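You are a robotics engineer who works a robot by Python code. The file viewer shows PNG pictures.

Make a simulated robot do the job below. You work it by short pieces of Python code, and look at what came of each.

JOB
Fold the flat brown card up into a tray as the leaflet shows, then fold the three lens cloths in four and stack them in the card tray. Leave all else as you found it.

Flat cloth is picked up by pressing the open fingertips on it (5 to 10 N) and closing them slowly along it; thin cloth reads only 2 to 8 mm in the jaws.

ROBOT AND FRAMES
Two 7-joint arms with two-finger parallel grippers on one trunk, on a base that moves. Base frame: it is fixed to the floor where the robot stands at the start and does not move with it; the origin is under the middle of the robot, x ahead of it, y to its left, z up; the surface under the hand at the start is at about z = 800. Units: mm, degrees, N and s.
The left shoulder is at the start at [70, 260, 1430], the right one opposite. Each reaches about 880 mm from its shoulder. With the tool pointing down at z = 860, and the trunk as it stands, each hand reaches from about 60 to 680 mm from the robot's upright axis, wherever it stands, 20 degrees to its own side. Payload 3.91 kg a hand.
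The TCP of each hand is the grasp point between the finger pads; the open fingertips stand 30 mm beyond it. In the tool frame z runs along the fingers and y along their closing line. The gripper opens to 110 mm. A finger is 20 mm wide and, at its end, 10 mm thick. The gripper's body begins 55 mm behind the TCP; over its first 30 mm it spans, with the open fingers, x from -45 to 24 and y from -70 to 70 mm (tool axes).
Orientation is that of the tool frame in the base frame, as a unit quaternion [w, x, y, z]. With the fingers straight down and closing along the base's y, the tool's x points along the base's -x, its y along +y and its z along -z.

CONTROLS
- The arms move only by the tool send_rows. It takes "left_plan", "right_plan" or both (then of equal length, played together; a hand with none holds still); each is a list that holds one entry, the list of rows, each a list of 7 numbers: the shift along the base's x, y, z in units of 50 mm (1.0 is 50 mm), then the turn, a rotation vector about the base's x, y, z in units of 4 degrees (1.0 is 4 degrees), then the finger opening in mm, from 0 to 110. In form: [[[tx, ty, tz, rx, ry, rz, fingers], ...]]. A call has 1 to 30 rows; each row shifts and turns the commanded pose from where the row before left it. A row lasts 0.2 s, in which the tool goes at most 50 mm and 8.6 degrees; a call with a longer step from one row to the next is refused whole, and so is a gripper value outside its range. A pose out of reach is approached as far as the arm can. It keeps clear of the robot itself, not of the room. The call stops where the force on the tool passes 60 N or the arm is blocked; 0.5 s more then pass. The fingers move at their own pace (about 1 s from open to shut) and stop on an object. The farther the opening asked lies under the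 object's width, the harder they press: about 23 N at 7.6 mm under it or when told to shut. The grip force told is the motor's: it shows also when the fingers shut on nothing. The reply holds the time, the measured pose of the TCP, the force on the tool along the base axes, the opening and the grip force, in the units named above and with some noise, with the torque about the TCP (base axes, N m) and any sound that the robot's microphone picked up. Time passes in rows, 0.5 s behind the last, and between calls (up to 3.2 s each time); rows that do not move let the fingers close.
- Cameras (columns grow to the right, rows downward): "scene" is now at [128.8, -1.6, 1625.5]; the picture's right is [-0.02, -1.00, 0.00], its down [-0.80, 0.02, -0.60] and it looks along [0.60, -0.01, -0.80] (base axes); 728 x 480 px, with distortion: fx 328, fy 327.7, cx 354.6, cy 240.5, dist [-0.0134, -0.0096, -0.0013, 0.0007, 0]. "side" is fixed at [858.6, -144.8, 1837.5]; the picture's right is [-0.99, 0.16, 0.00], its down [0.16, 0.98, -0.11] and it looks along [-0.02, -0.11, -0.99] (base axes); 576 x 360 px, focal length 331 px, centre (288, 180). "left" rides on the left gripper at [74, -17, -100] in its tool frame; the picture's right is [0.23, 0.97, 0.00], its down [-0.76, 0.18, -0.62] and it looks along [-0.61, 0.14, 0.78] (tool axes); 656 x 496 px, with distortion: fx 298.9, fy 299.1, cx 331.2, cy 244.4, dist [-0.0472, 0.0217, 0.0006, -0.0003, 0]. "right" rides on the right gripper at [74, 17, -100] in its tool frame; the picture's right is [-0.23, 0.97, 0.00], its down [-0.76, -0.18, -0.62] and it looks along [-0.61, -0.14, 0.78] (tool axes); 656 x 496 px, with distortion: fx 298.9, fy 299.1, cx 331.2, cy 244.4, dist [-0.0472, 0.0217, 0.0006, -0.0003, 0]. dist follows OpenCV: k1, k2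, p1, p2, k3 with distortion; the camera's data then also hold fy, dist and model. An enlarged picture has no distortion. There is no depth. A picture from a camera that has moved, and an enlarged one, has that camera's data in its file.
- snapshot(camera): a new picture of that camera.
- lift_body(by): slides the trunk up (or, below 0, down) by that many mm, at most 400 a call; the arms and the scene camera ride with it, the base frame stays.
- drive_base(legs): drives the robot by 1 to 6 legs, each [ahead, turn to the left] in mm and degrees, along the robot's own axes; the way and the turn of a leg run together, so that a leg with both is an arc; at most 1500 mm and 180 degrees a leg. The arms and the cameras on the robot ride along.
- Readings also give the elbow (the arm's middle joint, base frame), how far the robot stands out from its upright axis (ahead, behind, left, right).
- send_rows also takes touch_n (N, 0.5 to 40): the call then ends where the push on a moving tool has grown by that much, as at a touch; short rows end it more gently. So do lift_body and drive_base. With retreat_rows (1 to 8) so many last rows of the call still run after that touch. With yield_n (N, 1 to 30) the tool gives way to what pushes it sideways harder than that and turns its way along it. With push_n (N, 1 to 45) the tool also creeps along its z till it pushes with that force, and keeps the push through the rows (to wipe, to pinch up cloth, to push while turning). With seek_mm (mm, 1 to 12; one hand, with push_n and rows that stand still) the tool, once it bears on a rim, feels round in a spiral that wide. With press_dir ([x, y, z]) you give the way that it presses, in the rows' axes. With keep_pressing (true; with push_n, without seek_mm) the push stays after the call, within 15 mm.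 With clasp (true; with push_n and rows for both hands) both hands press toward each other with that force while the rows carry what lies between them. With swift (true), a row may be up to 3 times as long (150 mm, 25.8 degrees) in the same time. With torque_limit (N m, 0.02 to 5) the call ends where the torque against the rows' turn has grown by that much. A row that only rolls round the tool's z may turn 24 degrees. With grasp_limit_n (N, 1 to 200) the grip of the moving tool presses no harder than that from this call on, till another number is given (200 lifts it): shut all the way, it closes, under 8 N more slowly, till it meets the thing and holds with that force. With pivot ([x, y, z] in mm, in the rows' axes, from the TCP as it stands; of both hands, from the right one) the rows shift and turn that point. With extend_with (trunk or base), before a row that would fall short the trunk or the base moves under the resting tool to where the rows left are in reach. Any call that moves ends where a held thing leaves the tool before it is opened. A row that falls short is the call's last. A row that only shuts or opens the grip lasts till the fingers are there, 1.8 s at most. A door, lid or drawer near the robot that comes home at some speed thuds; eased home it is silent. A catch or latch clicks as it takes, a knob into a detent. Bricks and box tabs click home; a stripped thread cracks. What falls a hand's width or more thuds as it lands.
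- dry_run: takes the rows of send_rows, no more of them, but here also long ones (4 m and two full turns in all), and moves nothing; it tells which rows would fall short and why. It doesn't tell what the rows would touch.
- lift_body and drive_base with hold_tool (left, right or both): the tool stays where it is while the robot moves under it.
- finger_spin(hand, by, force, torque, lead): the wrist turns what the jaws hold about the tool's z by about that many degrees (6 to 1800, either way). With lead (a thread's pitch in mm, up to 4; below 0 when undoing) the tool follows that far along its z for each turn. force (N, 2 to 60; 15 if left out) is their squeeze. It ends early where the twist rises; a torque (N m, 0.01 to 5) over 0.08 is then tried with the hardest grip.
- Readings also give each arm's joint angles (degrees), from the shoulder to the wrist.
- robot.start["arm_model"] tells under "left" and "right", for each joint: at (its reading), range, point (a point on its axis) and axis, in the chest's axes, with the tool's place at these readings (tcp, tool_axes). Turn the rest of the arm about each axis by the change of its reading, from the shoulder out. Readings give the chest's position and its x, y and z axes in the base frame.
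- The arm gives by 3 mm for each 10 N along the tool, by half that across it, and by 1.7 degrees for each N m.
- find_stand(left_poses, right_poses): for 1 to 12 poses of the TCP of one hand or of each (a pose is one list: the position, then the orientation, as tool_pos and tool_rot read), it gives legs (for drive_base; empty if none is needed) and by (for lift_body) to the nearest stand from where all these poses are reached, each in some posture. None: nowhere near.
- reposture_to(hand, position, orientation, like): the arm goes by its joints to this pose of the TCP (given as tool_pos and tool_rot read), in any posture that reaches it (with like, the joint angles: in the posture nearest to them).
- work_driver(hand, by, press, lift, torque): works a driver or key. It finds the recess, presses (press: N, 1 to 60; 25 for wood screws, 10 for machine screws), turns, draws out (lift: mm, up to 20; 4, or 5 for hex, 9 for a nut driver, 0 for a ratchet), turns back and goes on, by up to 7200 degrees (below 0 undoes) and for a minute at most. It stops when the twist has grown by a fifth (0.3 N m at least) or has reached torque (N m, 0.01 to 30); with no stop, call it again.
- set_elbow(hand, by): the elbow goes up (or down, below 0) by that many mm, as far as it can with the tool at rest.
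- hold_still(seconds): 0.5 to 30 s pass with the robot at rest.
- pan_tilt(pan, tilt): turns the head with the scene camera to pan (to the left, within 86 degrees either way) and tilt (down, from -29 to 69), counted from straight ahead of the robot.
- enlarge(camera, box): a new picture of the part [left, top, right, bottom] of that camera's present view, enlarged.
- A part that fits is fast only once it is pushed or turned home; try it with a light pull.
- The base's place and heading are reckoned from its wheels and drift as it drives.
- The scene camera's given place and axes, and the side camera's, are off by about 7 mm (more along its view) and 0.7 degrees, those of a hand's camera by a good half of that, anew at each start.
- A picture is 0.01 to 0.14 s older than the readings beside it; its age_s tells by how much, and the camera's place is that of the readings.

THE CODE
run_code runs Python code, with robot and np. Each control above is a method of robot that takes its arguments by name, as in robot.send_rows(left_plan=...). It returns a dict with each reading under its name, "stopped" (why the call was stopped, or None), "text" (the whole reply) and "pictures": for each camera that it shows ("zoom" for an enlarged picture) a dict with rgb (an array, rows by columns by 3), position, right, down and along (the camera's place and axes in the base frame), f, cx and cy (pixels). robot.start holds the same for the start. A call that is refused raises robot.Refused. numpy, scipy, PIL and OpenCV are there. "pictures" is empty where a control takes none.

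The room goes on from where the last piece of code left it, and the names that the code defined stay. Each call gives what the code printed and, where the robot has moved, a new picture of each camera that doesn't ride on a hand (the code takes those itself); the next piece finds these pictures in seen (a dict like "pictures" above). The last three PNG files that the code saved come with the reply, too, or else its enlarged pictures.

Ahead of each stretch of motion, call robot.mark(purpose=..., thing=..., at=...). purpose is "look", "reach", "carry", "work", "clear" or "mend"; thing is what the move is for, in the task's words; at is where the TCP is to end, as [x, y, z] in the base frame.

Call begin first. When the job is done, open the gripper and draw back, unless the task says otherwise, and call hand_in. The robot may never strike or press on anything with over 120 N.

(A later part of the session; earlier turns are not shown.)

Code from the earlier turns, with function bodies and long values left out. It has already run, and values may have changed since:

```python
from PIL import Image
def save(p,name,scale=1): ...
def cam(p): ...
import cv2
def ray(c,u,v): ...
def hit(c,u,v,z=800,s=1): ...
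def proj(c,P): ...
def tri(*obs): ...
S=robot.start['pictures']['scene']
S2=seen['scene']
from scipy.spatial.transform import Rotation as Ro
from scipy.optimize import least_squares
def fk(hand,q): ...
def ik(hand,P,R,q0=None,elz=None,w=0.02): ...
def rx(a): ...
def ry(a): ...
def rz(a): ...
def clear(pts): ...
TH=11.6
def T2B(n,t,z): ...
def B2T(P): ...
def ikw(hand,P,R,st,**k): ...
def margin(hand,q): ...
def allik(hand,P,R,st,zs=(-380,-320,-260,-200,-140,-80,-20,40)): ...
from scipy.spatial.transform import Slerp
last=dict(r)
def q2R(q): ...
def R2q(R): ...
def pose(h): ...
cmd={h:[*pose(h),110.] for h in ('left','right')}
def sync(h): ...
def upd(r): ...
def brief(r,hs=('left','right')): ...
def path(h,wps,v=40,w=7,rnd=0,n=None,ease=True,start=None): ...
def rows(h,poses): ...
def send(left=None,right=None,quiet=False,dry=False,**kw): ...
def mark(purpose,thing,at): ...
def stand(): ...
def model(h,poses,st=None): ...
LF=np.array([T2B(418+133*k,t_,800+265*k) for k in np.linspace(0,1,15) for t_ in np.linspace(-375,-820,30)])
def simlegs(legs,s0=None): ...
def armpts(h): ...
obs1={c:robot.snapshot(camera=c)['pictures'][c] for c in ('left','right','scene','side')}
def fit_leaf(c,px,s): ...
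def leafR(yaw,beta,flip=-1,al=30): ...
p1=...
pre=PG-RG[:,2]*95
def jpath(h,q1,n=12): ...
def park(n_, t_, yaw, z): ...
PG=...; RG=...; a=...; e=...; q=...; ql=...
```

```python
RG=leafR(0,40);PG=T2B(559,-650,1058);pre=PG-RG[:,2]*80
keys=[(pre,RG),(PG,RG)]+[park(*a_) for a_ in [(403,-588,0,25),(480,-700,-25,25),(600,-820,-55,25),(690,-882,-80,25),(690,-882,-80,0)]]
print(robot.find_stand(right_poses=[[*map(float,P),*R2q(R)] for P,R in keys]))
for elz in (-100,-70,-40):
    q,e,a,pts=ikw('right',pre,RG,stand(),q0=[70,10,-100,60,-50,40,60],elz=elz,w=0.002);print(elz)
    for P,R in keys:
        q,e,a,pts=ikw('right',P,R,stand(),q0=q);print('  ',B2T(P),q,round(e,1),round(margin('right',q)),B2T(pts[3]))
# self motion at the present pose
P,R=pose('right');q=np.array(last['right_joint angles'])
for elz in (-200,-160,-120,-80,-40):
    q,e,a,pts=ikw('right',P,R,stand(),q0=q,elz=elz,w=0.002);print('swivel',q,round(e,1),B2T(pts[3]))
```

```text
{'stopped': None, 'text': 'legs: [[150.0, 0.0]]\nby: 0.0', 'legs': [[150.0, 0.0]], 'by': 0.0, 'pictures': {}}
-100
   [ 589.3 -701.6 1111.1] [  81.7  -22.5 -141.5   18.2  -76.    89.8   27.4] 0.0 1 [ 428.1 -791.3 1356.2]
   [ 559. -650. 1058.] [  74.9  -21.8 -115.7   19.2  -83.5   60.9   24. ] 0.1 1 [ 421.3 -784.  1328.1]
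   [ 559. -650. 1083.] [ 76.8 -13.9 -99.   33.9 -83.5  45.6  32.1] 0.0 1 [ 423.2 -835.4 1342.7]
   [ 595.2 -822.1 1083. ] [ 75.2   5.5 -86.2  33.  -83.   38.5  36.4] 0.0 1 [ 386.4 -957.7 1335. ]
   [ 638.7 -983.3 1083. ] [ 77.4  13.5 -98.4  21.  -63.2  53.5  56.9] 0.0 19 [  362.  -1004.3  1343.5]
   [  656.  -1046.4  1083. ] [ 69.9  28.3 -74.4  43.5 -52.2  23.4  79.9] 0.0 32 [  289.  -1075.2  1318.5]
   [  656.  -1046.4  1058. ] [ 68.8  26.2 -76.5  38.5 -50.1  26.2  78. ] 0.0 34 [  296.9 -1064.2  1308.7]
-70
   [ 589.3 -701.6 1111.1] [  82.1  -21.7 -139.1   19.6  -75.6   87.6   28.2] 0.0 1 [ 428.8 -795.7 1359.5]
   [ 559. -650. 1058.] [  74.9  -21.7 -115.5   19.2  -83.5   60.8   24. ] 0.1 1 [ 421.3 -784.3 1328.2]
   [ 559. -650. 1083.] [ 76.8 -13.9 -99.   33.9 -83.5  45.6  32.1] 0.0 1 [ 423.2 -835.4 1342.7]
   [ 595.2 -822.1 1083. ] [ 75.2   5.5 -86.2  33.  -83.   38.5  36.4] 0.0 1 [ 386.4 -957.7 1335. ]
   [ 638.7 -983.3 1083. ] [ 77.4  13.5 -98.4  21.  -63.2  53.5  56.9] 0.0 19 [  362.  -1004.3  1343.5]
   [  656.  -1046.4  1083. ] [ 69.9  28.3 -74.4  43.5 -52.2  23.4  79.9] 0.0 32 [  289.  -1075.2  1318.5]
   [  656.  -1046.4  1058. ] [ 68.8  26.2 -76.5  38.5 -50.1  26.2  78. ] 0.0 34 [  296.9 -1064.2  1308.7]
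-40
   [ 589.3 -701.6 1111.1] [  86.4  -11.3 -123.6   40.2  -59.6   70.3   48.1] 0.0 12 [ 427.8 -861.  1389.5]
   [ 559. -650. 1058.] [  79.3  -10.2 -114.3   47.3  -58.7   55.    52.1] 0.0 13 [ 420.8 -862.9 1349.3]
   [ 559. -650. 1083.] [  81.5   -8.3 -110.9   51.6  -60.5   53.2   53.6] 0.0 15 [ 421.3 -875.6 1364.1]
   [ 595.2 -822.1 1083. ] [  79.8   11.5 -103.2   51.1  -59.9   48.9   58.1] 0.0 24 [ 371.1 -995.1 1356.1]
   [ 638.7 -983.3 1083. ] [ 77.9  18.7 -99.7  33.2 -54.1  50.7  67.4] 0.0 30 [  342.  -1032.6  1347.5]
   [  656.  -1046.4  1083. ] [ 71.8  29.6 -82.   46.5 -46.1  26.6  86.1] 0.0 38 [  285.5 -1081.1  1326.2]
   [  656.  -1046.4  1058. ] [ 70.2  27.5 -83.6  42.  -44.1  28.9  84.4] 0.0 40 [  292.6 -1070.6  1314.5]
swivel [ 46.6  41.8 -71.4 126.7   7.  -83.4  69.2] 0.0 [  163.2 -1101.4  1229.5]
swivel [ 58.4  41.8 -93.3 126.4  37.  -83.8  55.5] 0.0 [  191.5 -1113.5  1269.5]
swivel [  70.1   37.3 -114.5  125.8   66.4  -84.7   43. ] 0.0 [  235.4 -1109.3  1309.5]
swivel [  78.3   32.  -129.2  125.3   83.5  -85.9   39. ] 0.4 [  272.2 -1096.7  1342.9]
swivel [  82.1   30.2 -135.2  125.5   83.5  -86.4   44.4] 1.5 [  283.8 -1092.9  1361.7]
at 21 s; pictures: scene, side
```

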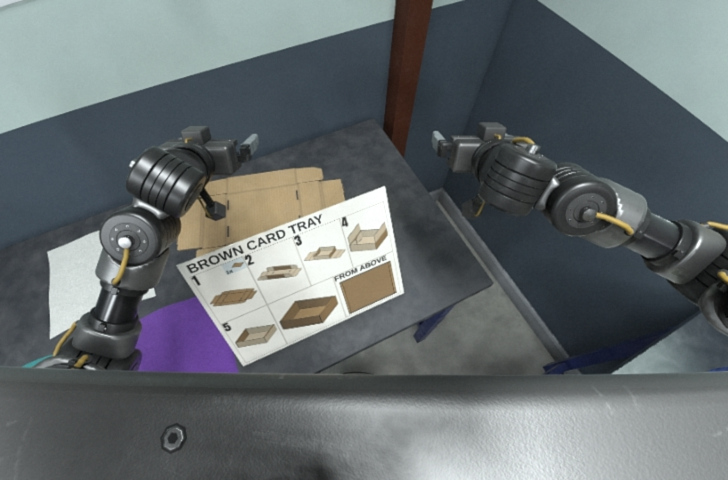

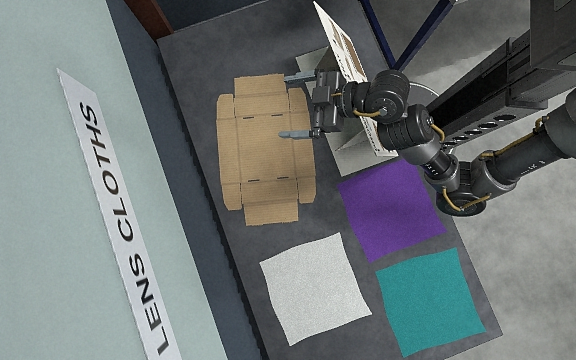

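```python
legs=[[-60,0],[0,25],[140,-10]]
tr=simlegs(legs);st=(*tr[-1],1430);print(st,B2T(np.array([*tr[-1][:2],0])),[round(np.hypot(x-179,y+786)) for x,y,_ in tr[::9]])
print({h:min(np.linalg.norm((armpts(h)@rz(hd).T+[x,y,0])[:,None]-LF[None],axis=2).min() for x,y,hd in tr) for h in ('left','right')})
for beta,tg in ((35,-620),(40,-630)):
  RG=leafR(0,beta);PG=T2B(558,tg,1056);pre=PG-RG[:,2]*80
  keys=[(pre,RG),(PG,RG)]+[park(*a_) for a_ in [(403,-588,0,25),(480,-700,-25,25),(600,-820,-55,25),(700,-882,-80,25),(700,-882,-80,0)]]
  for elz in (-80,-40):
    q,e,a,pts=ikw('right',pre,RG,st,q0=[85,0,-115,70,-50,40,70],elz=elz,w=0.002);print(beta,elz)
    for P,R in keys:
        q,e,a,pts=ikw('right',P,R,st,q0=q);print('  ',B2T(P),q,round(e,1),round(margin('right',q)),B2T(pts[3]))
```

```text
(np.float64(287.7293816932447), np.float64(-470.52431786589545), 1.5999999999999994, 1430) [ 187.2 -518.8    0. ] [287, 290, 294, 300, 301, 301, 301, 303, 311, 322]
{'left': np.float64(118.63528802148096), 'right': np.float64(93.79970192094125)}
35 -80
   [ 590.4 -666.1 1112.8] [ 76.9  26.7 -91.2  95.  -65.8  29.   70.8] 0.0 18 [ 523.8 -986.5 1350. ]
   [ 558. -620. 1056.] [ 69.6  22.5 -92.8  96.2 -61.   20.4  72.8] 0.0 23 [ 523.7 -960.5 1303. ]
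   [ 558. -620. 1081.] [ 71.5  23.3 -91.1  99.2 -62.   21.1  75.9] 0.0 22 [ 525.7 -965.7 1315.8]
   [ 607.  -794.5 1081. ] [ 70.1  46.7 -87.6  96.4 -58.   24.9  75.1] 0.0 26 [  428.2 -1083.6  1335.5]
   [ 662.7 -965.3 1081. ] [ 67.7  58.4 -83.5  80.1 -51.8  29.5  79.4] 0.0 32 [  363.4 -1124.9  1348.4]
   [  695.4 -1040.2  1081. ] [ 62.   62.6 -76.9  77.5 -42.   20.8  95.8] 0.0 42 [  333.2 -1135.5  1342.1]
   [  695.4 -1040.2  1056. ] [ 59.8  61.  -77.6  74.7 -39.6  21.5  94.2] 0.0 44 [  337.9 -1130.5  1330.2]
35 -40
   [ 590.4 -666.1 1112.8] [  84.8   26.2 -105.3   97.   -52.    33.3   75.7] 0.0 32 [ 531.6 -986.1 1390. ]
   [ 558. -620. 1056.] [  77.3   21.8 -106.2   97.9  -47.8   24.3   77.5] 0.0 36 [ 537.6 -959.1 1341.9]
   [ 558. -620. 1081.] [  79.5   22.7 -104.7  100.8  -48.8   24.9   80.2] 0.0 35 [ 538.1 -964.9 1356.5]
   [ 607.  -794.5 1081. ] [  79.4   46.5 -103.8   97.9  -45.7   28.3   79.6] 0.0 38 [  438.7 -1084.9  1370.9]
   [ 662.7 -965.3 1081. ] [  76.9   58.9 -100.4   82.1  -40.5   32.9   85.5] 0.0 43 [  368.8 -1127.8  1374.6]
   [  695.4 -1040.2  1081. ] [ 71.8  63.3 -94.3  79.  -32.1  23.6 101.8] 0.0 52 [  338.8 -1138.7  1366.2]
   [  695.4 -1040.2  1056. ] [ 69.   61.7 -94.7  76.3 -29.4  24.2 100.8] 0.0 52 [  344.6 -1134.   1353.6]
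40 -80
   [ 588.3 -681.6 1109.1] [ 76.7  31.1 -94.   96.5 -59.2  31.4  70.2] 0.0 25 [  506.9 -1010.7  1350. ]
   [ 558. -630. 1056.] [ 69.6  26.3 -95.1  97.7 -54.4  22.6  72.2] 0.0 30 [ 511.1 -982.3 1304.4]
   [ 558. -630. 1081.] [ 71.5  27.2 -93.5 100.8 -55.4  23.1  75.3] 0.0 29 [ 512.5 -988.  1317.1]
   [ 602.7 -803.6 1081. ] [ 69.7  50.4 -90.2  98.  -50.7  27.   75.2] 0.0 33 [  408.3 -1097.9  1338.1]
   [ 654.5 -971.1 1081. ] [ 65.9  62.3 -85.4  83.9 -42.8  30.4  82.1] 0.0 41 [  338.8 -1135.3  1349.6]
   [  685.6 -1041.9  1081. ] [ 59.8  66.4 -79.5  83.  -31.6  19.3  99.1] 0.0 52 [  308.1 -1144.   1344.8]
   [  685.6 -1041.9  1056. ] [ 57.4  64.7 -80.1  80.2 -29.1  20.   97.6] 0.0 55 [  313.5 -1139.3  1332.7]
40 -40
   [ 588.3 -681.6 1109.1] [  84.9   30.2 -108.8   98.3  -44.8   35.2   75.4] 0.0 38 [  516.5 -1008.6  1390. ]
   [ 558. -630. 1056.] [  77.5   25.2 -109.3   99.2  -40.7   26.    77.2] 0.0 38 [ 526.5 -979.3 1343.5]
   [ 558. -630. 1081.] [  79.7   26.2 -107.8  102.2  -41.7   26.3   79.9] 0.0 39 [ 526.4 -985.5 1358.2]
   [ 602.7 -803.6 1081. ] [  79.5   49.8 -107.2   99.3  -38.2   29.8   79.8] 0.0 40 [  420.5 -1098.3  1372.8]
   [ 654.5 -971.1 1081. ] [  76.2   62.4 -103.1   85.3  -31.6   32.9   87.9] 0.0 44 [  346.5 -1137.3  1375.2]
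   [  685.6 -1041.9  1081. ] [ 70.9  66.8 -97.7  83.9 -22.3  21.1 104.5] 0.0 49 [  316.5 -1146.4  1368.3]
   [  685.6 -1041.9  1056. ] [ 68.   65.  -98.2  81.1 -19.4  21.8 103.6] 0.0 49 [  323.1 -1142.   1355.8]
at 21 s; pictures: none, as the robot has not moved
```

```python
mark('mend','work stand in front of the card (the base was stopped short)',(853,-655,1170))
r=upd(robot.drive_base(legs=legs));brief(r);print(r['robot x, y, heading']);sync('left');sync('right')
obs2={c:robot.snapshot(camera=c)['pictures'][c] for c in ('left','right','scene','side')}
G3=robot.enlarge(camera='scene',box=[250,170,560,385])['pictures']['zoom']; save(G3,'z1.png',1.6)
```

```text
t 25.1 stopped: None
  left [ 844.5 -197.4 1160.6] z [0.867, 0.02, -0.498] F [-0.2, 0.2, 0.3] M [-0.01, 0.02, -0.03] w 110.0 g 0.0 q [11.6, 22.3, -15.9, 126.8, -7.4, -74.6, 34.2] el [454.0, -69.0, 1089.0]
  right [ 853.9 -656.7 1171.1] z [0.866, 0.012, -0.5] F [-0.1, 0.0, 0.4] M [0.0, 0.04, 0.0] w 110.0 g 0.1 q [41.7, 40.3, -61.9, 126.7, -5.0, -83.3, 73.8] el [585.0, -947.0, 1210.0]
  > stops so far: 2
[292.2, -467.1, 1.3]
at 25 s; pictures: scene, side, z1.png
```

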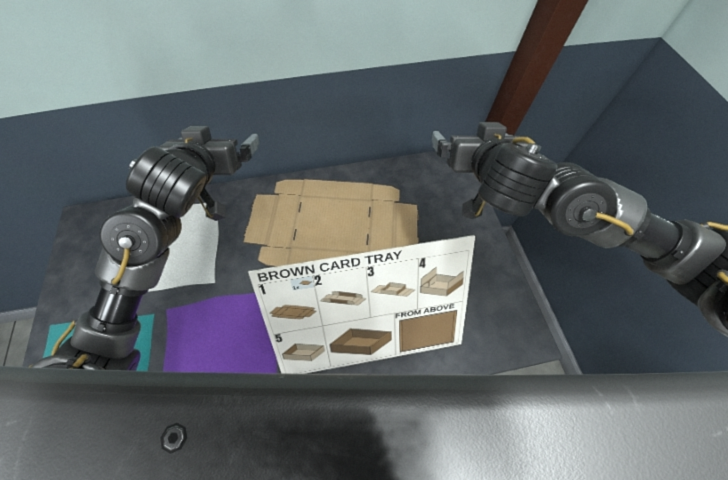

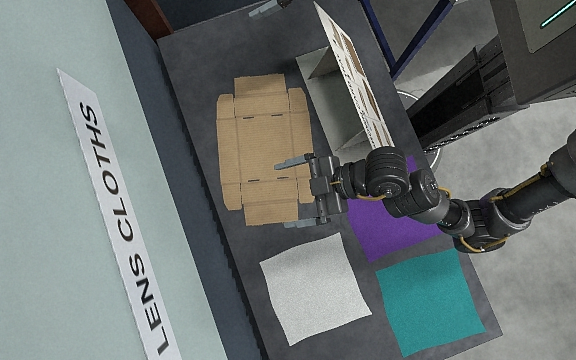

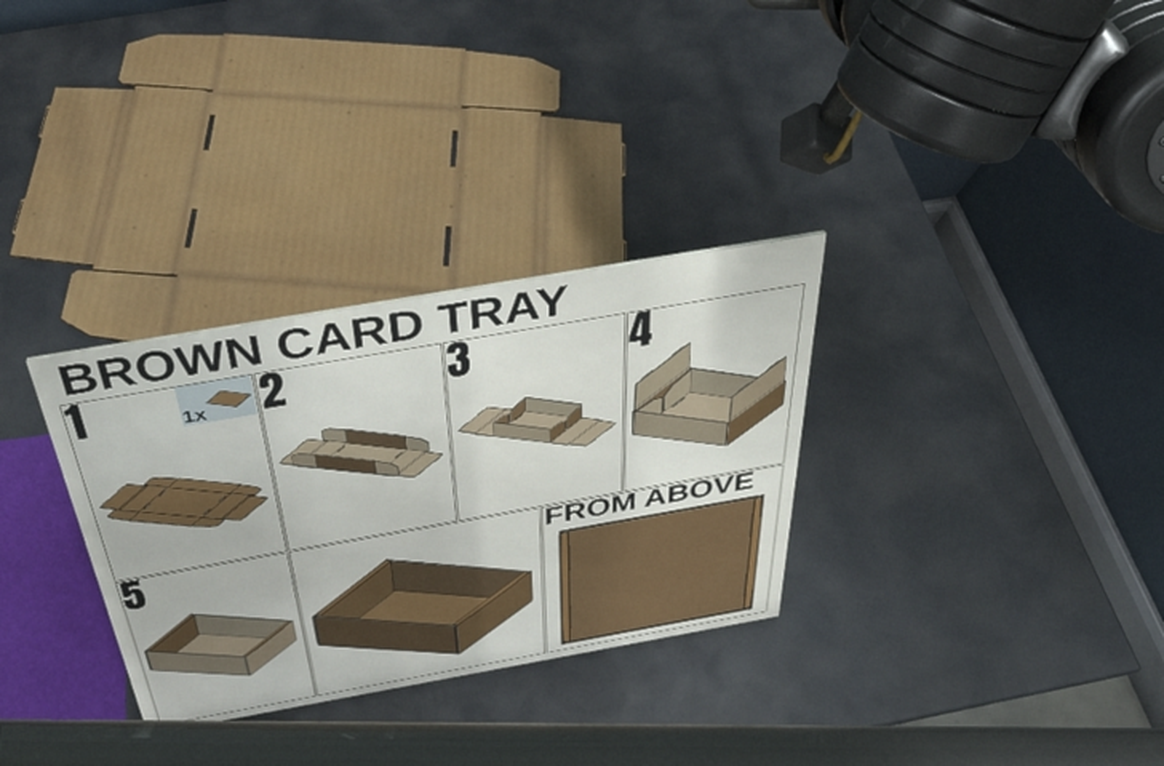

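```python
def leafpts(cx,cy,yaw,W=428.4,Hh=306.3,al=30.6):
    R=rz(yaw);up=np.array([np.sin(np.radians(al)),0,np.cos(np.radians(al))])
    return np.array([np.array([cx,cy,802])+R@(up*Hh*a+np.array([0,W/2*b,0])) for a,b in [(1,1),(1,-1),(0,-1),(0,1)]])
s_=least_squares(lambda x:(proj(G3,leafpts(*x)[:3])-np.array([(26,357),(825,231),(778,616)])/1.6).ravel(),[522,-505,11]);print(s_.x,s_.fun);print(np.array([B2T(p) for p in leafpts(*s_.x)]))
print('table',B2T(hit(G3,1140,668,800,1.6)),B2T(hit(G3,885,722,800,1.6)),B2T(hit(G3,890,135,800,1.6)))
print('card',B2T(hit(G3,621,124,802,1.6)),B2T(hit(G3,12,255,802,1.6)),B2T(hit(G3,55,87,802,1.6)))
RG=leafR(0,35);PG=T2B(562,-615,1056);pre=PG-RG[:,2]*80
for tgt in [T2B(600,-860,1230),T2B(620,-800,1250),T2B(600,-900,1180)]:
    ql,e,a,pts=ikw('right',tgt,RG,stand(),q0=[80,40,-100,100,-50,30,75],elz=-20,w=0.002);print(ql,e)
    for P,R,pts in jpath('right',ql,7): print('  ',B2T(P),'tip z',round((P+R[:,2]*30)[2]),'cam',B2T(P+R@[74,17,-100]),'el',B2T(pts[3]))
```

```text
[ 523.  -509.1   11.1] [ 0.3  0.  -0.3  0.1 -0.1  0. ]
[[ 567.8 -391.1 1065.6]
 [ 563.8 -819.5 1065.6]
 [ 407.9 -818.1  802. ]
 [ 411.9 -389.7  802. ]]
table [  331.9 -1045.9   800. ] [ 331.  -865.3  800. ] [  766.9 -1042.6   800. ]
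card [ 817.7 -821.7  802. ] [ 784.3 -311.9  802. ] [ 943.2 -352.5  802. ]
[  97.7   42.9 -101.6   88.6  -83.5   50.6   45.4] 0.5728580012103347
   [ 707.3 -812.8 1171.4] tip z 1156 cam [ 588.8 -773.7 1157.2] el [  385.7 -1043.4  1210.7]
   [ 742.5 -760.8 1171.4] tip z 1158 cam [ 620.4 -780.8 1150.2] el [  415.  -1049.9  1246.3]
   [ 744.4 -731.5 1150.4] tip z 1133 cam [ 640.6 -802.  1145.1] el [  438.4 -1055.6  1286. ]
   [ 720.9 -738.5 1126.8] tip z 1105 cam [ 648.9 -839.1 1148.5] el [  455.1 -1060.4  1328.6]
   [ 681.5 -776.2 1124.2] tip z 1099 cam [ 644.9 -887.8 1168.4] el [  465.  -1064.3  1373.1]
   [ 636.8 -823.8 1158.2] tip z 1133 cam [ 628.7 -938.1 1209.7] el [  467.9 -1067.2  1418.4]
   [ 599.8 -859.7 1229.6] tip z 1208 cam [ 603.7 -977.8 1272.1] el [  463.7 -1069.1  1463.4]
[ 95.1  37.3 -92.6  89.2 -83.5  48.5  55. ] 0.5090298373811356
   [ 707.3 -812.8 1171.4] tip z 1156 cam [ 588.8 -773.7 1157.2] el [  385.7 -1043.4  1210.7]
   [ 745.7 -755.4 1179.6] tip z 1166 cam [ 623.5 -772.3 1156.3] el [  417.6 -1045.5  1242.9]
   [ 751.4 -715.4 1168.5] tip z 1153 cam [ 645.7 -782.1 1156.6] el [  444.6 -1046.8  1279.8]
   [ 732.1 -707.5 1152.2] tip z 1132 cam [ 655.9 -806.5 1163.7] el [  466.  -1047.3  1320.5]
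   [ 697.2 -730.1 1151.4] tip z 1127 cam [ 654.7 -843.2 1185.6] el [  481.2 -1046.9  1364.2]
   [ 656.3 -767.7 1182.5] tip z 1158 cam [ 643.2 -883.9 1228. ] el [  489.8 -1045.4  1410. ]
   [ 619.7 -799.8 1249.6] tip z 1228 cam [ 623.7 -917.8 1292.2] el [  491.6 -1042.8  1456.8]
[  95.    42.5 -108.9   80.3  -83.5   50.5   33.6] 0.3593368591295398
   [ 707.3 -812.8 1171.4] tip z 1156 cam [ 588.8 -773.7 1157.2] el [  385.7 -1043.4  1210.7]
   [ 741.4 -764.8 1153.7] tip z 1139 cam [ 618.9 -786.4 1136.8] el [  413.7 -1049.1  1243.7]
   [ 741.9 -743.5 1116.1] tip z 1098 cam [ 639.1 -815.5 1120.2] el [  436.3 -1054.3  1280.4]
   [ 716.2 -761.2 1080.7] tip z 1057 cam [ 648.1 -861.2 1114.5] el [  453.1 -1058.8  1319.8]
   [ 674.6 -808.8 1073.2] tip z 1047 cam [ 644.3 -917.9 1127.5] el [  463.8 -1062.7  1361.2]
   [ 630.6 -862.2 1107.4] tip z 1082 cam [ 628.1 -974.4 1163.8] el [  468.2 -1065.9  1403.5]
   [ 599.9 -899.8 1179.7] tip z 1158 cam [  603.9 -1017.9  1222.3] el [  466.4 -1068.3  1445.9]
at 25 s; pictures: none, as the robot has not moved
```

```python
tgt=T2B(625,-750,1235)
ql,e,a,pts=ikw('right',tgt,RG,stand(),q0=[90,30,-105,100,-55,35,78],w=0.01);print(ql,e)
jp=jpath('right',ql,9);print([round((P+R[:,2]*30)[2]) for P,R,_ in jp],[round((P+R@[74,17,-100])[2]) for P,R,_ in jp])
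mark('reach','leaflet (to make room for the card)',pre)
if min((P+R[:,2]*30)[2] for P,R,_ in jp)>1110:
    r=upd(robot.reposture_to(hand='right',position=[*map(float,tgt)],orientation=R2q(RG),like=[*map(float,ql)]));sync('right');brief(r,('right',))
    p1=path('right',[(pre,RG,70)])
    d=send(right=p1,dry=True)
    if 'every row' in d['text']: send(right=p1)
    Hr=robot.snapshot(camera='right')['pictures']['right'];save(Hr,'z1.png',1.6)
```

```text
[ 100.8   33.1 -106.5   94.3  -61.7   50.7   69.6] 0.0007010087125237437
[1156, 1171, 1173, 1164, 1152, 1143, 1147, 1170, 1214] [1157, 1160, 1161, 1162, 1166, 1177, 1198, 1231, 1278]
t 28.5 stopped: None
  right [ 763.2 -609.3 1234.6] z [-0.517, 0.479, -0.709] F [0.1, -0.1, 0.4] M [-0.01, -0.01, -0.01] w 110.0 g 0.1 q [99.3, 32.5, -103.9, 93.2, -64.9, 50.2, 68.0] el [702.0, -898.9, 1477.0]
  > stops so far: 2
every row is in reach
t 30.1 stopped: None
  right [ 715.4 -527.6 1113. ] z [-0.509, 0.487, -0.709] F [-0.1, -0.2, 0.3] M [-0.01, -0.02, -0.02] w 70.3 g 0.1 q [83.4, 25.4, -102.8, 96.4, -54.1, 32.3, 75.3] el [721.0, -855.0, 1383.0]
  > right joints allow a turn about the tool's z of: [100.0, -260.0]
  > stops so far: 2
at 30 s; pictures: scene, side, z1.png
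```

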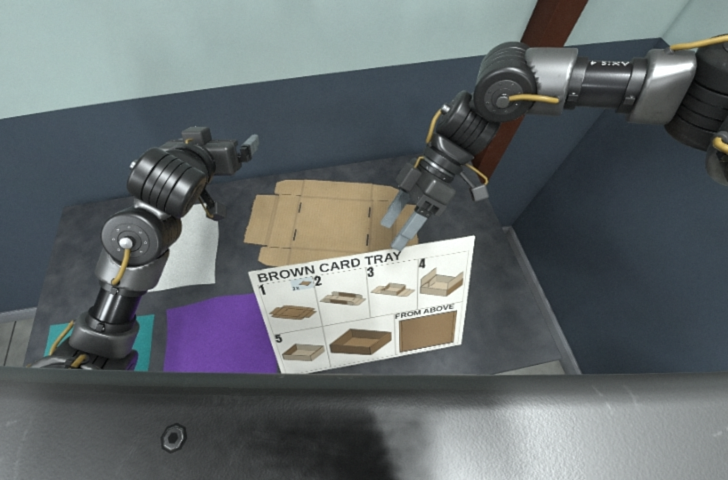

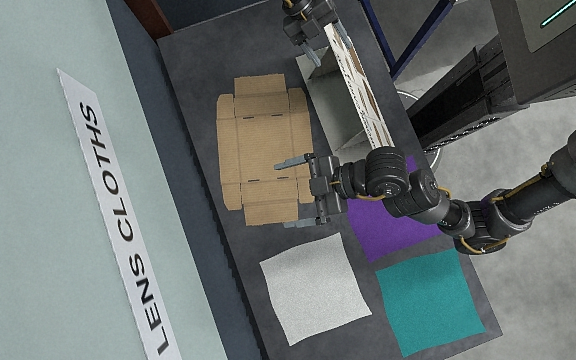

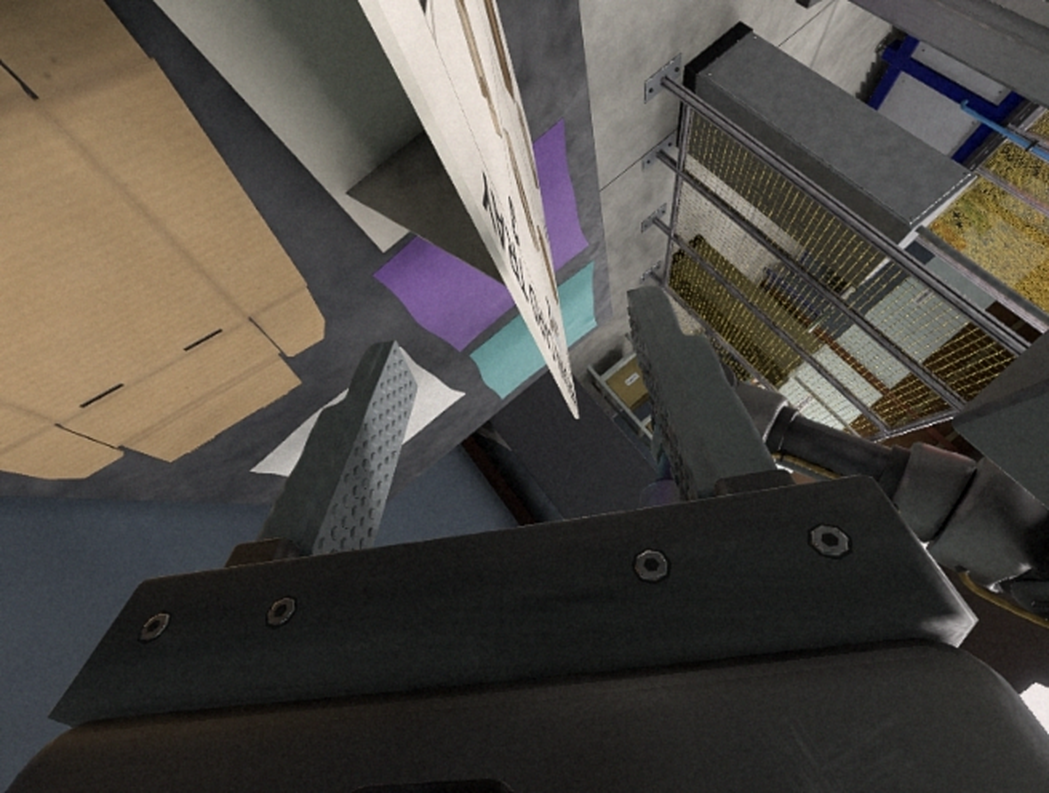

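```python
def tipdots(c,h,im,s,w=None):
    P,R=pose(h);w=last[h+'_gripper_width'] if w is None else w
    for sy in (-1,1):
        for x in (-10,10):
            u,v=proj(c,P+R@[x,sy*w/2,30])[0]*s;cv2.circle(im,(int(round(u)),int(round(v))),2,(255,0,0),-1);print(h,sy,x,round(u,1),round(v,1))
Z=robot.enlarge(camera='right',box=[215,150,445,300])['pictures']['zoom']
im=cv2.resize(Z['rgb'],None,fx=2,fy=2,interpolation=cv2.INTER_CUBIC);tipdots(Z,'right',im,2);Image.fromarray(im).save('z1.png')
Zr70=Z;Zr70pose=pose('right')
print('top',B2T(hit(Hr,358,0,1064,1.6)),B2T(hit(Hr,578,418,1064,1.6)),'bottom',B2T(hit(Hr,497,0,802,1.6)),B2T(hit(Hr,556,280,802,1.6)),'base corner',B2T(hit(Hr,384,252,802,1.6)),'table edge',B2T(hit(Hr,579,0,800,1.6)),B2T(hit(Hr,600,190,800,1.6)))
print('card',B2T(hit(Hr,301,383,802,1.6)),B2T(hit(Hr,171,462,802,1.6)),'purple',B2T(hit(Hr,564,119,800,1.6)),B2T(hit(Hr,374,274,800,1.6)))
print(tri((Hr,578,418,1.6),(G3,26,357,1.6)),B2T(tri((Hr,578,418,1.6),(G3,26,357,1.6))[0]))
```

```text
right -1 -10 328.7 538.0
right -1 10 249.2 357.8
right 1 -10 1077.3 391.7
right 1 10 1058.1 185.6
top [ 578. -727. 1064.] [ 575.6 -376.4 1064. ] bottom [ 423.4 -520.2  802. ] [444.3 -91.9 802. ] base corner [ 618.8 -382.2  802. ] table edge [ 345.8 -473.6  800. ] [ 341.8 -215.2  800. ]
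card [ 797.3 -299.9  802. ] [ 954.7 -338.8  802. ] purple [ 380.2 -368.6  800. ] [ 642.7 -363.7  800. ]
(array([ 639.3, -266.5, 1065. ]), [4.1, 4.1]) [ 572.7 -389.6 1065. ]
at 30 s; pictures: z1.png
```

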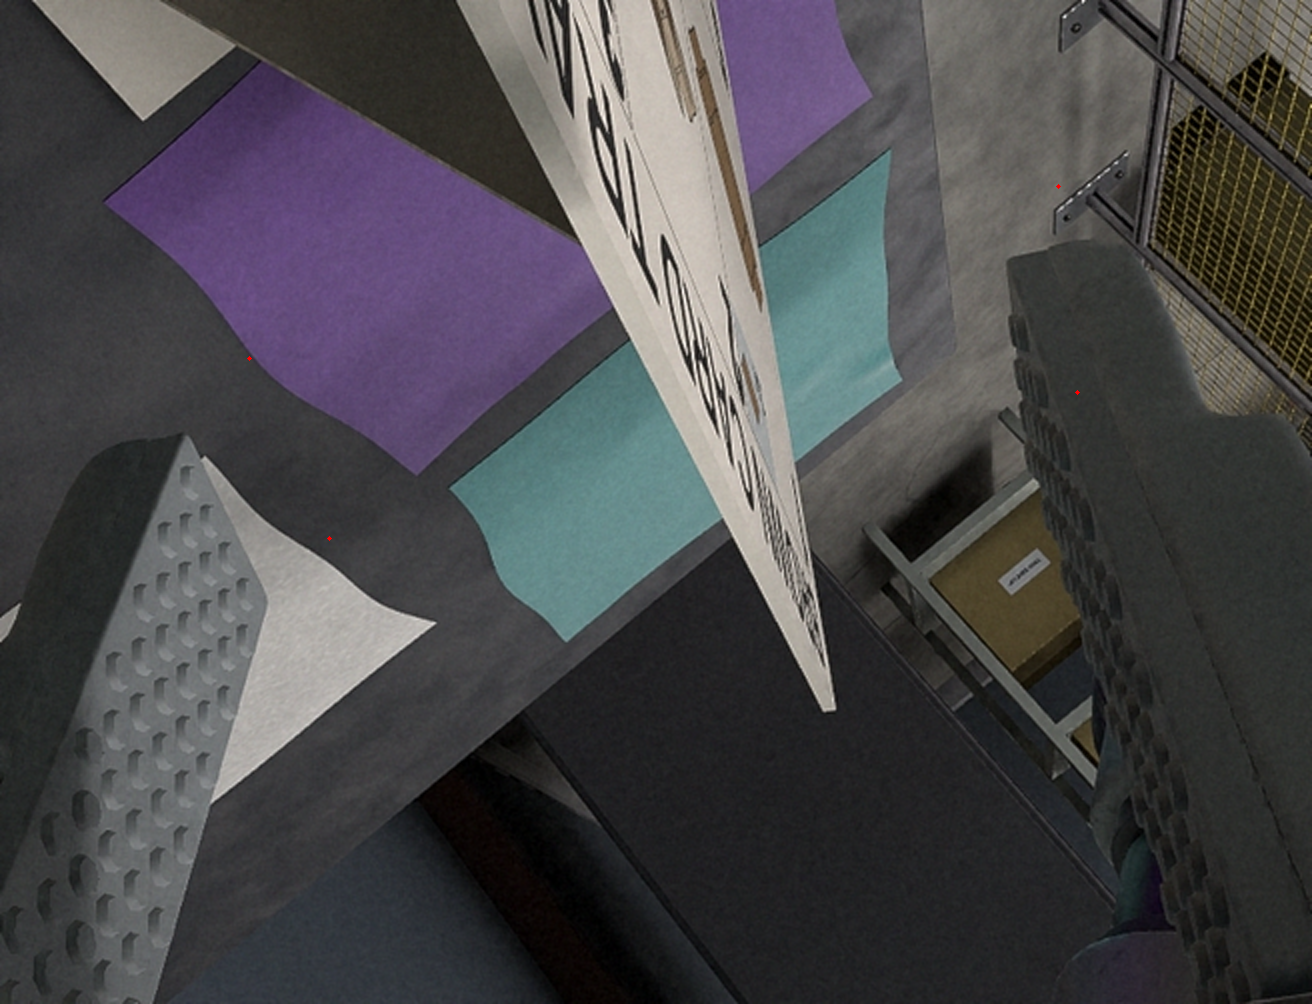

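```python
CAL={k:np.zeros(6) for k in ('left','right','scene','side')}
def corr(c,name,x=None):
    x=CAL[name] if x is None else x
    M=np.stack([c['right'],c['down'],c['along']],1).astype(float);U,_,Vt=np.linalg.svd(M);M=U@Vt
    M2=M@Ro.from_rotvec(np.radians(x[3:])).as_matrix();d=dict(c)
    d.update(position=np.array(c['position'])+M@x[:3],right=M2[:,0],down=M2[:,1],along=M2[:,2]);return d
TIP={'left':[],'right':[]}
def addtips(h,c,PR,w,px,s):
    for (sy,x),uv in px.items(): TIP[h].append((cam(c),PR[0]+PR[1]@[x,sy*w/2,30],np.array(uv)/s))
addtips('right',Zr70,Zr70pose,70.3,{(-1,10):(184,434),(-1,-10):(268,603),(1,10):(1007,258),(1,-10):(1027,462)},2)
Zl=robot.enlarge(camera='left',box=[190,140,450,260])['pictures']['zoom'];Zlpose=pose('left')
im=cv2.resize(Zl['rgb'],None,fx=2,fy=2,interpolation=cv2.INTER_CUBIC);tipdots(Zl,'left',im,2);Image.fromarray(im).save('z1.png')
def fittips(h):
    f=lambda x:np.r_[np.concatenate([(proj(corr(c,h,x),P)[0]-uv)/c['f']*300/0.5 for c,P,uv in TIP[h]]),x[:3]/4,x[3:]/.4]
    s=least_squares(f,np.zeros(6));print(h,np.round(s.x,2).tolist(),s.fun[:-6]*.5);return s.x
CAL['right']=fittips('right')
Hc=corr(Hr,'right');Zc=corr(Zr70,'right')
print('top',B2T(hit(Hc,358,0,1064,1.6)),B2T(hit(Hc,578,418,1064,1.6)),'bottom',B2T(hit(Hc,497,0,802,1.6)),'base corner',B2T(hit(Hc,384,252,802,1.6)),'table edge',B2T(hit(Hc,579,0,800,1.6)))
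print('top edge back/front',B2T(hit(Zc,457,0,1063,2)),B2T(hit(Zc,500,0,1065,2)),B2T(hit(Zc,823,711,1063,2)),B2T(hit(Zc,835,709,1065,2)))
print('card',B2T(hit(Hc,301,383,802,1.6)),B2T(hit(Hc,171,462,802,1.6)),'purple',B2T(hit(Hc,564,119,800,1.6)),B2T(hit(Hc,374,274,800,1.6)))
```

```text
left -1 -10 146.4 487.6
left -1 10 145.5 298.1
left 1 -10 1180.3 688.8
left 1 10 1262.8 535.1
right [4.33, -6.58, 2.7, -0.03, 0.22, 0.07] [-0.  -0.8  0.3  0.7 -0.4  0.1  0.2  0. ]
top [ 570.8 -726.7 1064. ] [ 567.5 -383.  1064. ] bottom [ 415.6 -519.4  802. ] base corner [ 609.7 -381.8  802. ] table edge [ 338.2 -473.   800. ]
top edge back/front [ 570.3 -665.2 1063. ] [ 567.6 -664.4 1065. ] [ 569.6 -382.1 1063. ] [ 567.3 -384.5 1065. ]
card [ 786.8 -299.7  802. ] [ 942.9 -338.6  802. ] purple [ 372.  -368.1  800. ] [ 633.3 -363.3  800. ]
at 30 s; pictures: z1.png
```

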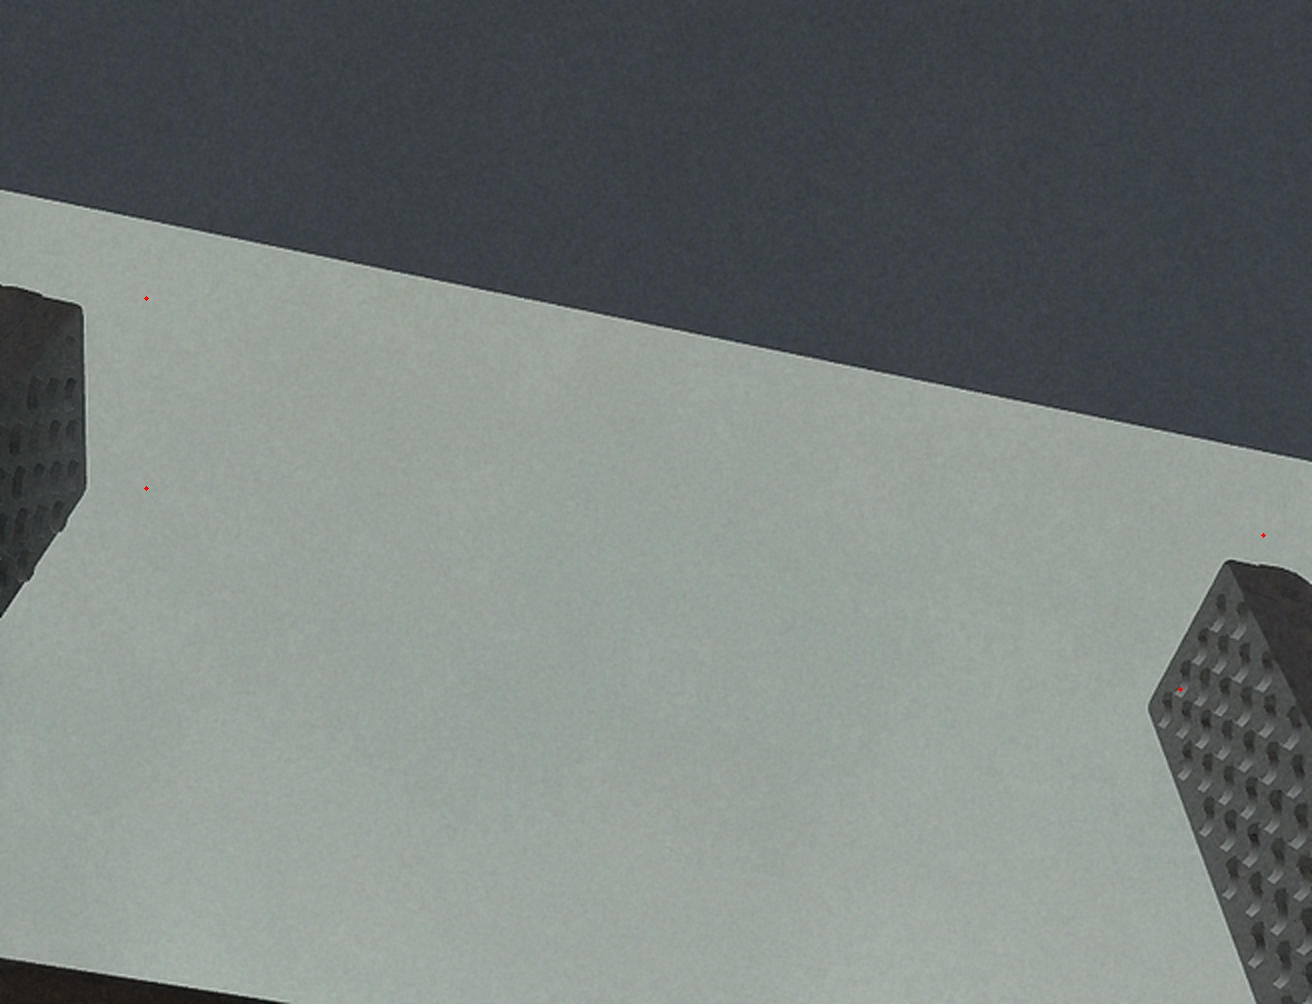

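```python
addtips('left',Zl,Zlpose,110,{(-1,10):(83,306),(-1,-10):(87,489),(1,10):(1227,559),(1,-10):(1148,708)},2)
CAL['left']=fittips('left')
RG=rz(0.3)@leafR(0,35);PG=T2B(564.4,-615,1056)
mark('reach','leaflet (to make room for the card)',PG)
send(right=path('right',[(PG,RG,24)],v=25))
r=send(right=[(PG,RG,0.)])
mark('carry','leaflet (set aside at the right end of the table)',PG+[0,0,25])
r=send(right=path('right',[(PG+[0,0,22],RG,0)],v=5,ease=False),touch_n=10)
r=upd(robot.hold_still(seconds=0.5));brief(r,('right',))
Hr2=robot.snapshot(camera='right')['pictures']['right'];save(Hr2,'z1.png',1.3)
```

```text
left [4.58, -2.25, 3.02, -0.15, 0.05, -0.64] [ 0.1 -0.8  0.2  1.1  0.3 -0.7 -0.6  0.4]
t 31.4 stopped: None
  right [ 676.4 -488.5 1056.2] z [-0.515, 0.481, -0.709] F [0.2, 0.0, 0.1] M [0.0, 0.0, 0.01] w 24.1 g 0.0 q [75.8, 20.6, -103.6, 96.2, -50.8, 24.2, 76.1] el [720.0, -825.0, 1335.0]
  > right joints allow a turn about the tool's z of: [100.0, -260.0]
  > stops so far: 2
t 32.2 stopped: None
  right [ 676.5 -488.4 1056.3] z [-0.515, 0.481, -0.709] F [0.2, 0.0, 0.4] M [0.02, -0.02, -0.02] w 2.9 g 23.1 q [75.8, 20.6, -103.6, 96.2, -50.8, 24.1, 76.1] el [720.0, -825.0, 1335.0]
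  > right joints allow a turn about the tool's z of: [100.0, -260.0]
  > stops so far: 2
t 33.8 stopped: None
  right [ 676.7 -489.  1077.4] z [-0.513, 0.481, -0.711] F [0.2, 0.0, -2.4] M [-0.03, -0.14, 0.02] w 2.9 g 22.8 q [78.4, 21.5, -103.0, 99.4, -50.6, 24.6, 79.1] el [723.0, -831.0, 1349.0]
  > right joints allow a turn about the tool's z of: [100.0, -270.0]
  > stops so far: 2
t 34.3 stopped: None
  right [ 676.7 -488.9 1077.6] z [-0.51, 0.481, -0.713] F [0.1, 0.0, -2.5] M [-0.03, -0.16, 0.0] w 2.9 g 23.7 q [78.5, 21.5, -103.1, 99.3, -50.6, 24.6, 79.1] el [723.0, -831.0, 1349.0]
  > stops so far: 2
at 34 s; pictures: scene, side, z1.png
```

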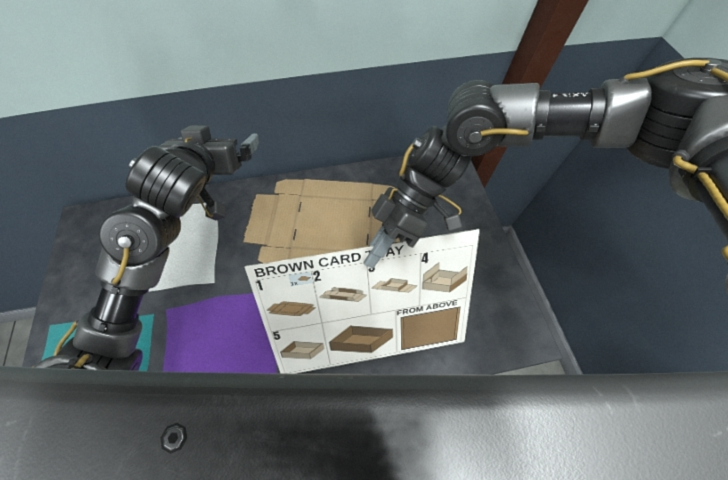

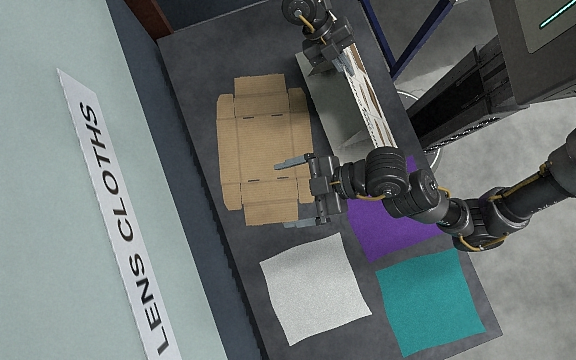

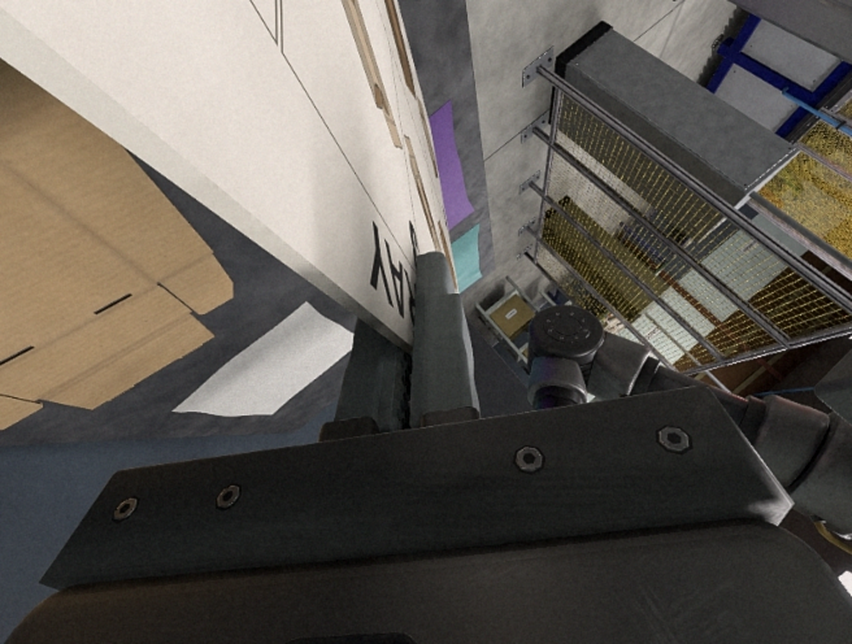

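```python
Pp=robot.enlarge(camera='side',box=[110,0,210,62])['pictures']['zoom'];save(Pp,'z1.png',1.5)
def hray(c,u,v):
    o,d=ray(c,u,v);return B2T(o)[:2],B2T(d)[:2]/np.linalg.norm(d[:2])
def isect(a,b):
    s=np.linalg.solve(np.stack([a[1],-b[1]],1),b[0]-a[0]);return a[0]+a[1]*s[0]
Sn=seen['scene']
print('post left edge',isect(hray(S,624,66),hray(obs1['scene'],384,100)),isect(hray(S2,232,80),hray(Sn,516,50)))
HOME=(414,-595)
def park(n_,t_,yaw,z):
    b0=T2B(*HOME,0);Rz=rz(yaw);return T2B(n_,t_,z)+Rz@(PG-b0),Rz@RG
LW=[(480,-700,-18,30),(600,-825,-48,30),(708,-890,-72,22),(708,-890,-72,5)]
p1=path('right',[(*park(*a_),0) for a_ in LW],v=30,w=5,rnd=25);print(len(p1))
for a_ in LW:
    b=T2B(a_[0],a_[1],0);print([B2T(b+rz(TH+a_[2])@[x,y,0])[:2] for x,y in [(0,214),(0,-214),(196,214),(196,-214),(92,0)]])
d=send(right=p1,dry=True)
```

```text
post left edge [  901.8 -1012.5] [ 1113.3 -1149.3]
19
[array([ 546.1, -496.5]), array([ 413.9, -903.5]), array([ 732.5, -557. ]), array([ 600.3, -964.1]), array([ 567.5, -728.4])]
[array([ 759. , -681.8]), array([ 441. , -968.2]), array([ 890.2, -827.5]), array([  572.1, -1113.9]), array([ 661.6, -893.4])]
[array([ 911.5, -823.9]), array([ 504.5, -956.1]), array([  972.1, -1010.3]), array([  565. , -1142.5]), array([ 736.4, -977.5])]
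[array([ 911.5, -823.9]), array([ 504.5, -956.1]), array([  972.1, -1010.3]), array([  565. , -1142.5]), array([ 736.4, -977.5])]
every row is in reach
at 34 s; pictures: scene, side, z1.png
```

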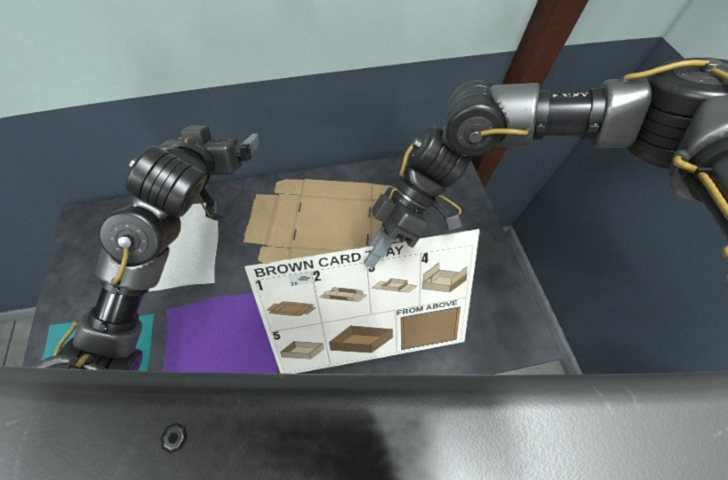

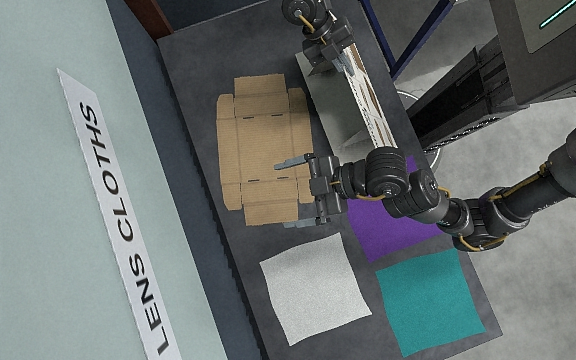

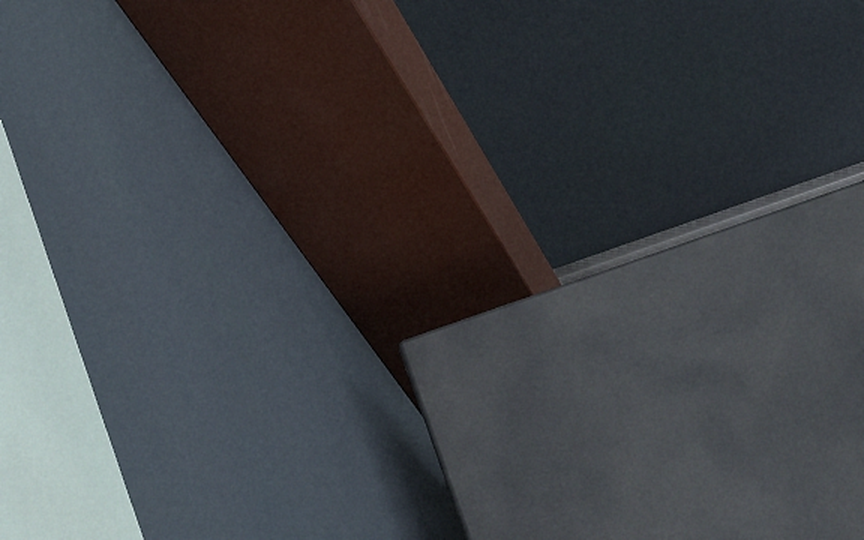

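```python
PARK=(700,-888,-72)
LW=[(480,-700,-18,30),(595,-822,-48,30),(*PARK,22),(*PARK,6)]
mark('carry','leaflet (set aside at the right end of the table)',park(*PARK,0)[0])
send(right=path('right',[(*park(*a_),0) for a_ in LW],v=30,w=5,rnd=20))
r=send(right=path('right',[(*park(*PARK,-1.5),0)],v=2.5,ease=False),touch_n=3)
```

```text
t 38.6 stopped: None
  right [ 921.1 -869.6 1062.4] z [0.306, 0.63, -0.714] F [0.1, 0.0, -2.5] M [-0.18, -0.01, 0.02] w 2.9 g 22.9 q [71.9, 53.8, -93.9, 63.3, -38.8, 33.1, 89.8] el [607.0, -1010.0, 1351.0]
  > right joints allow a turn about the tool's z of: [120.0, -290.0]
  > stops so far: 2
t 39.9 stopped: stopped in row 3 (right hand): the force on the tool changed by as much as was asked; the commanded pose now lies on the row's line, as far along as the tool got
  right [ 921.9 -870.1 1057. ] z [0.305, 0.636, -0.709] F [-0.2, 0.1, -1.6] M [-0.06, 0.01, 0.0] w 2.9 g 23.1 q [71.2, 53.3, -93.7, 62.0, -38.4, 34.0, 89.4] el [609.0, -1007.0, 1347.0]
  > right joints allow a turn about the tool's z of: [120.0, -290.0]
  > stops so far: 2
  > stopped in row 3 (right hand): the force on the tool changed by as much as was asked; the commanded pose now lies on the row's line, as far along as the tool got
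at 40 s; pictures: scene, side
```

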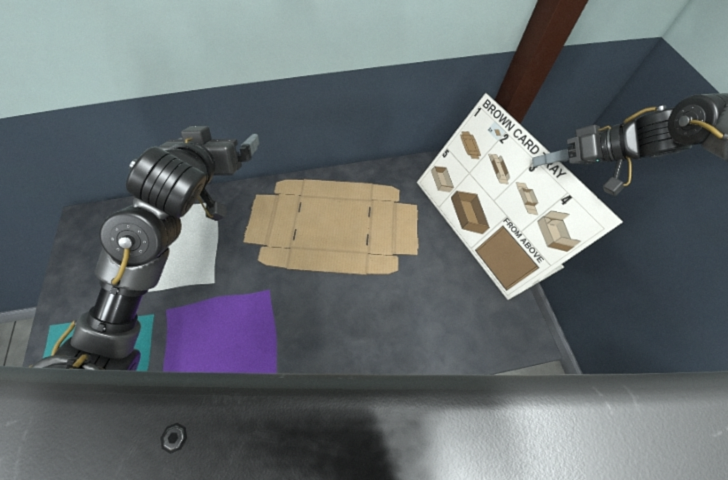

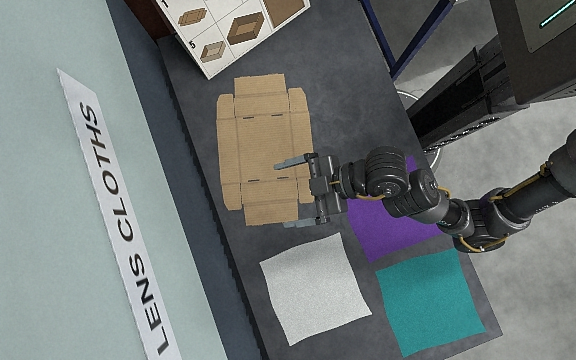

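```python
Pk,Rk=park(*PARK,0)
mark('clear','leaflet',Pk-Rk[:,2]*80)
send(right=[(Pk,Rk,0.),(Pk,Rk,16.),(Pk,Rk,30.)]+path('right',[(Pk-Rk[:,2]*75,Rk,60)],start=(Pk,Rk,30.),v=30))
C1=robot.enlarge(camera='scene',box=[235,165,435,295])['pictures']['zoom'];save(C1,'z1.png',2)
D1=robot.enlarge(camera='side',box=[190,60,350,240])['pictures']['zoom'];save(D1,'z2.png',2)
```

```text
t 42.0 stopped: None
  right [ 898.1 -917.  1109.7] z [0.296, 0.638, -0.711] F [-0.1, -0.2, 0.5] M [-0.03, 0.02, -0.01] w 60.0 g 0.0 q [77.2, 60.3, -94.3, 65.6, -45.6, 37.2, 86.6] el [581.0, -1036.0, 1380.0]
  > right joints allow a turn about the tool's z of: [110.0, -290.0]
  > stops so far: 2
at 42 s; pictures: scene, side, z1.png, z2.png
```

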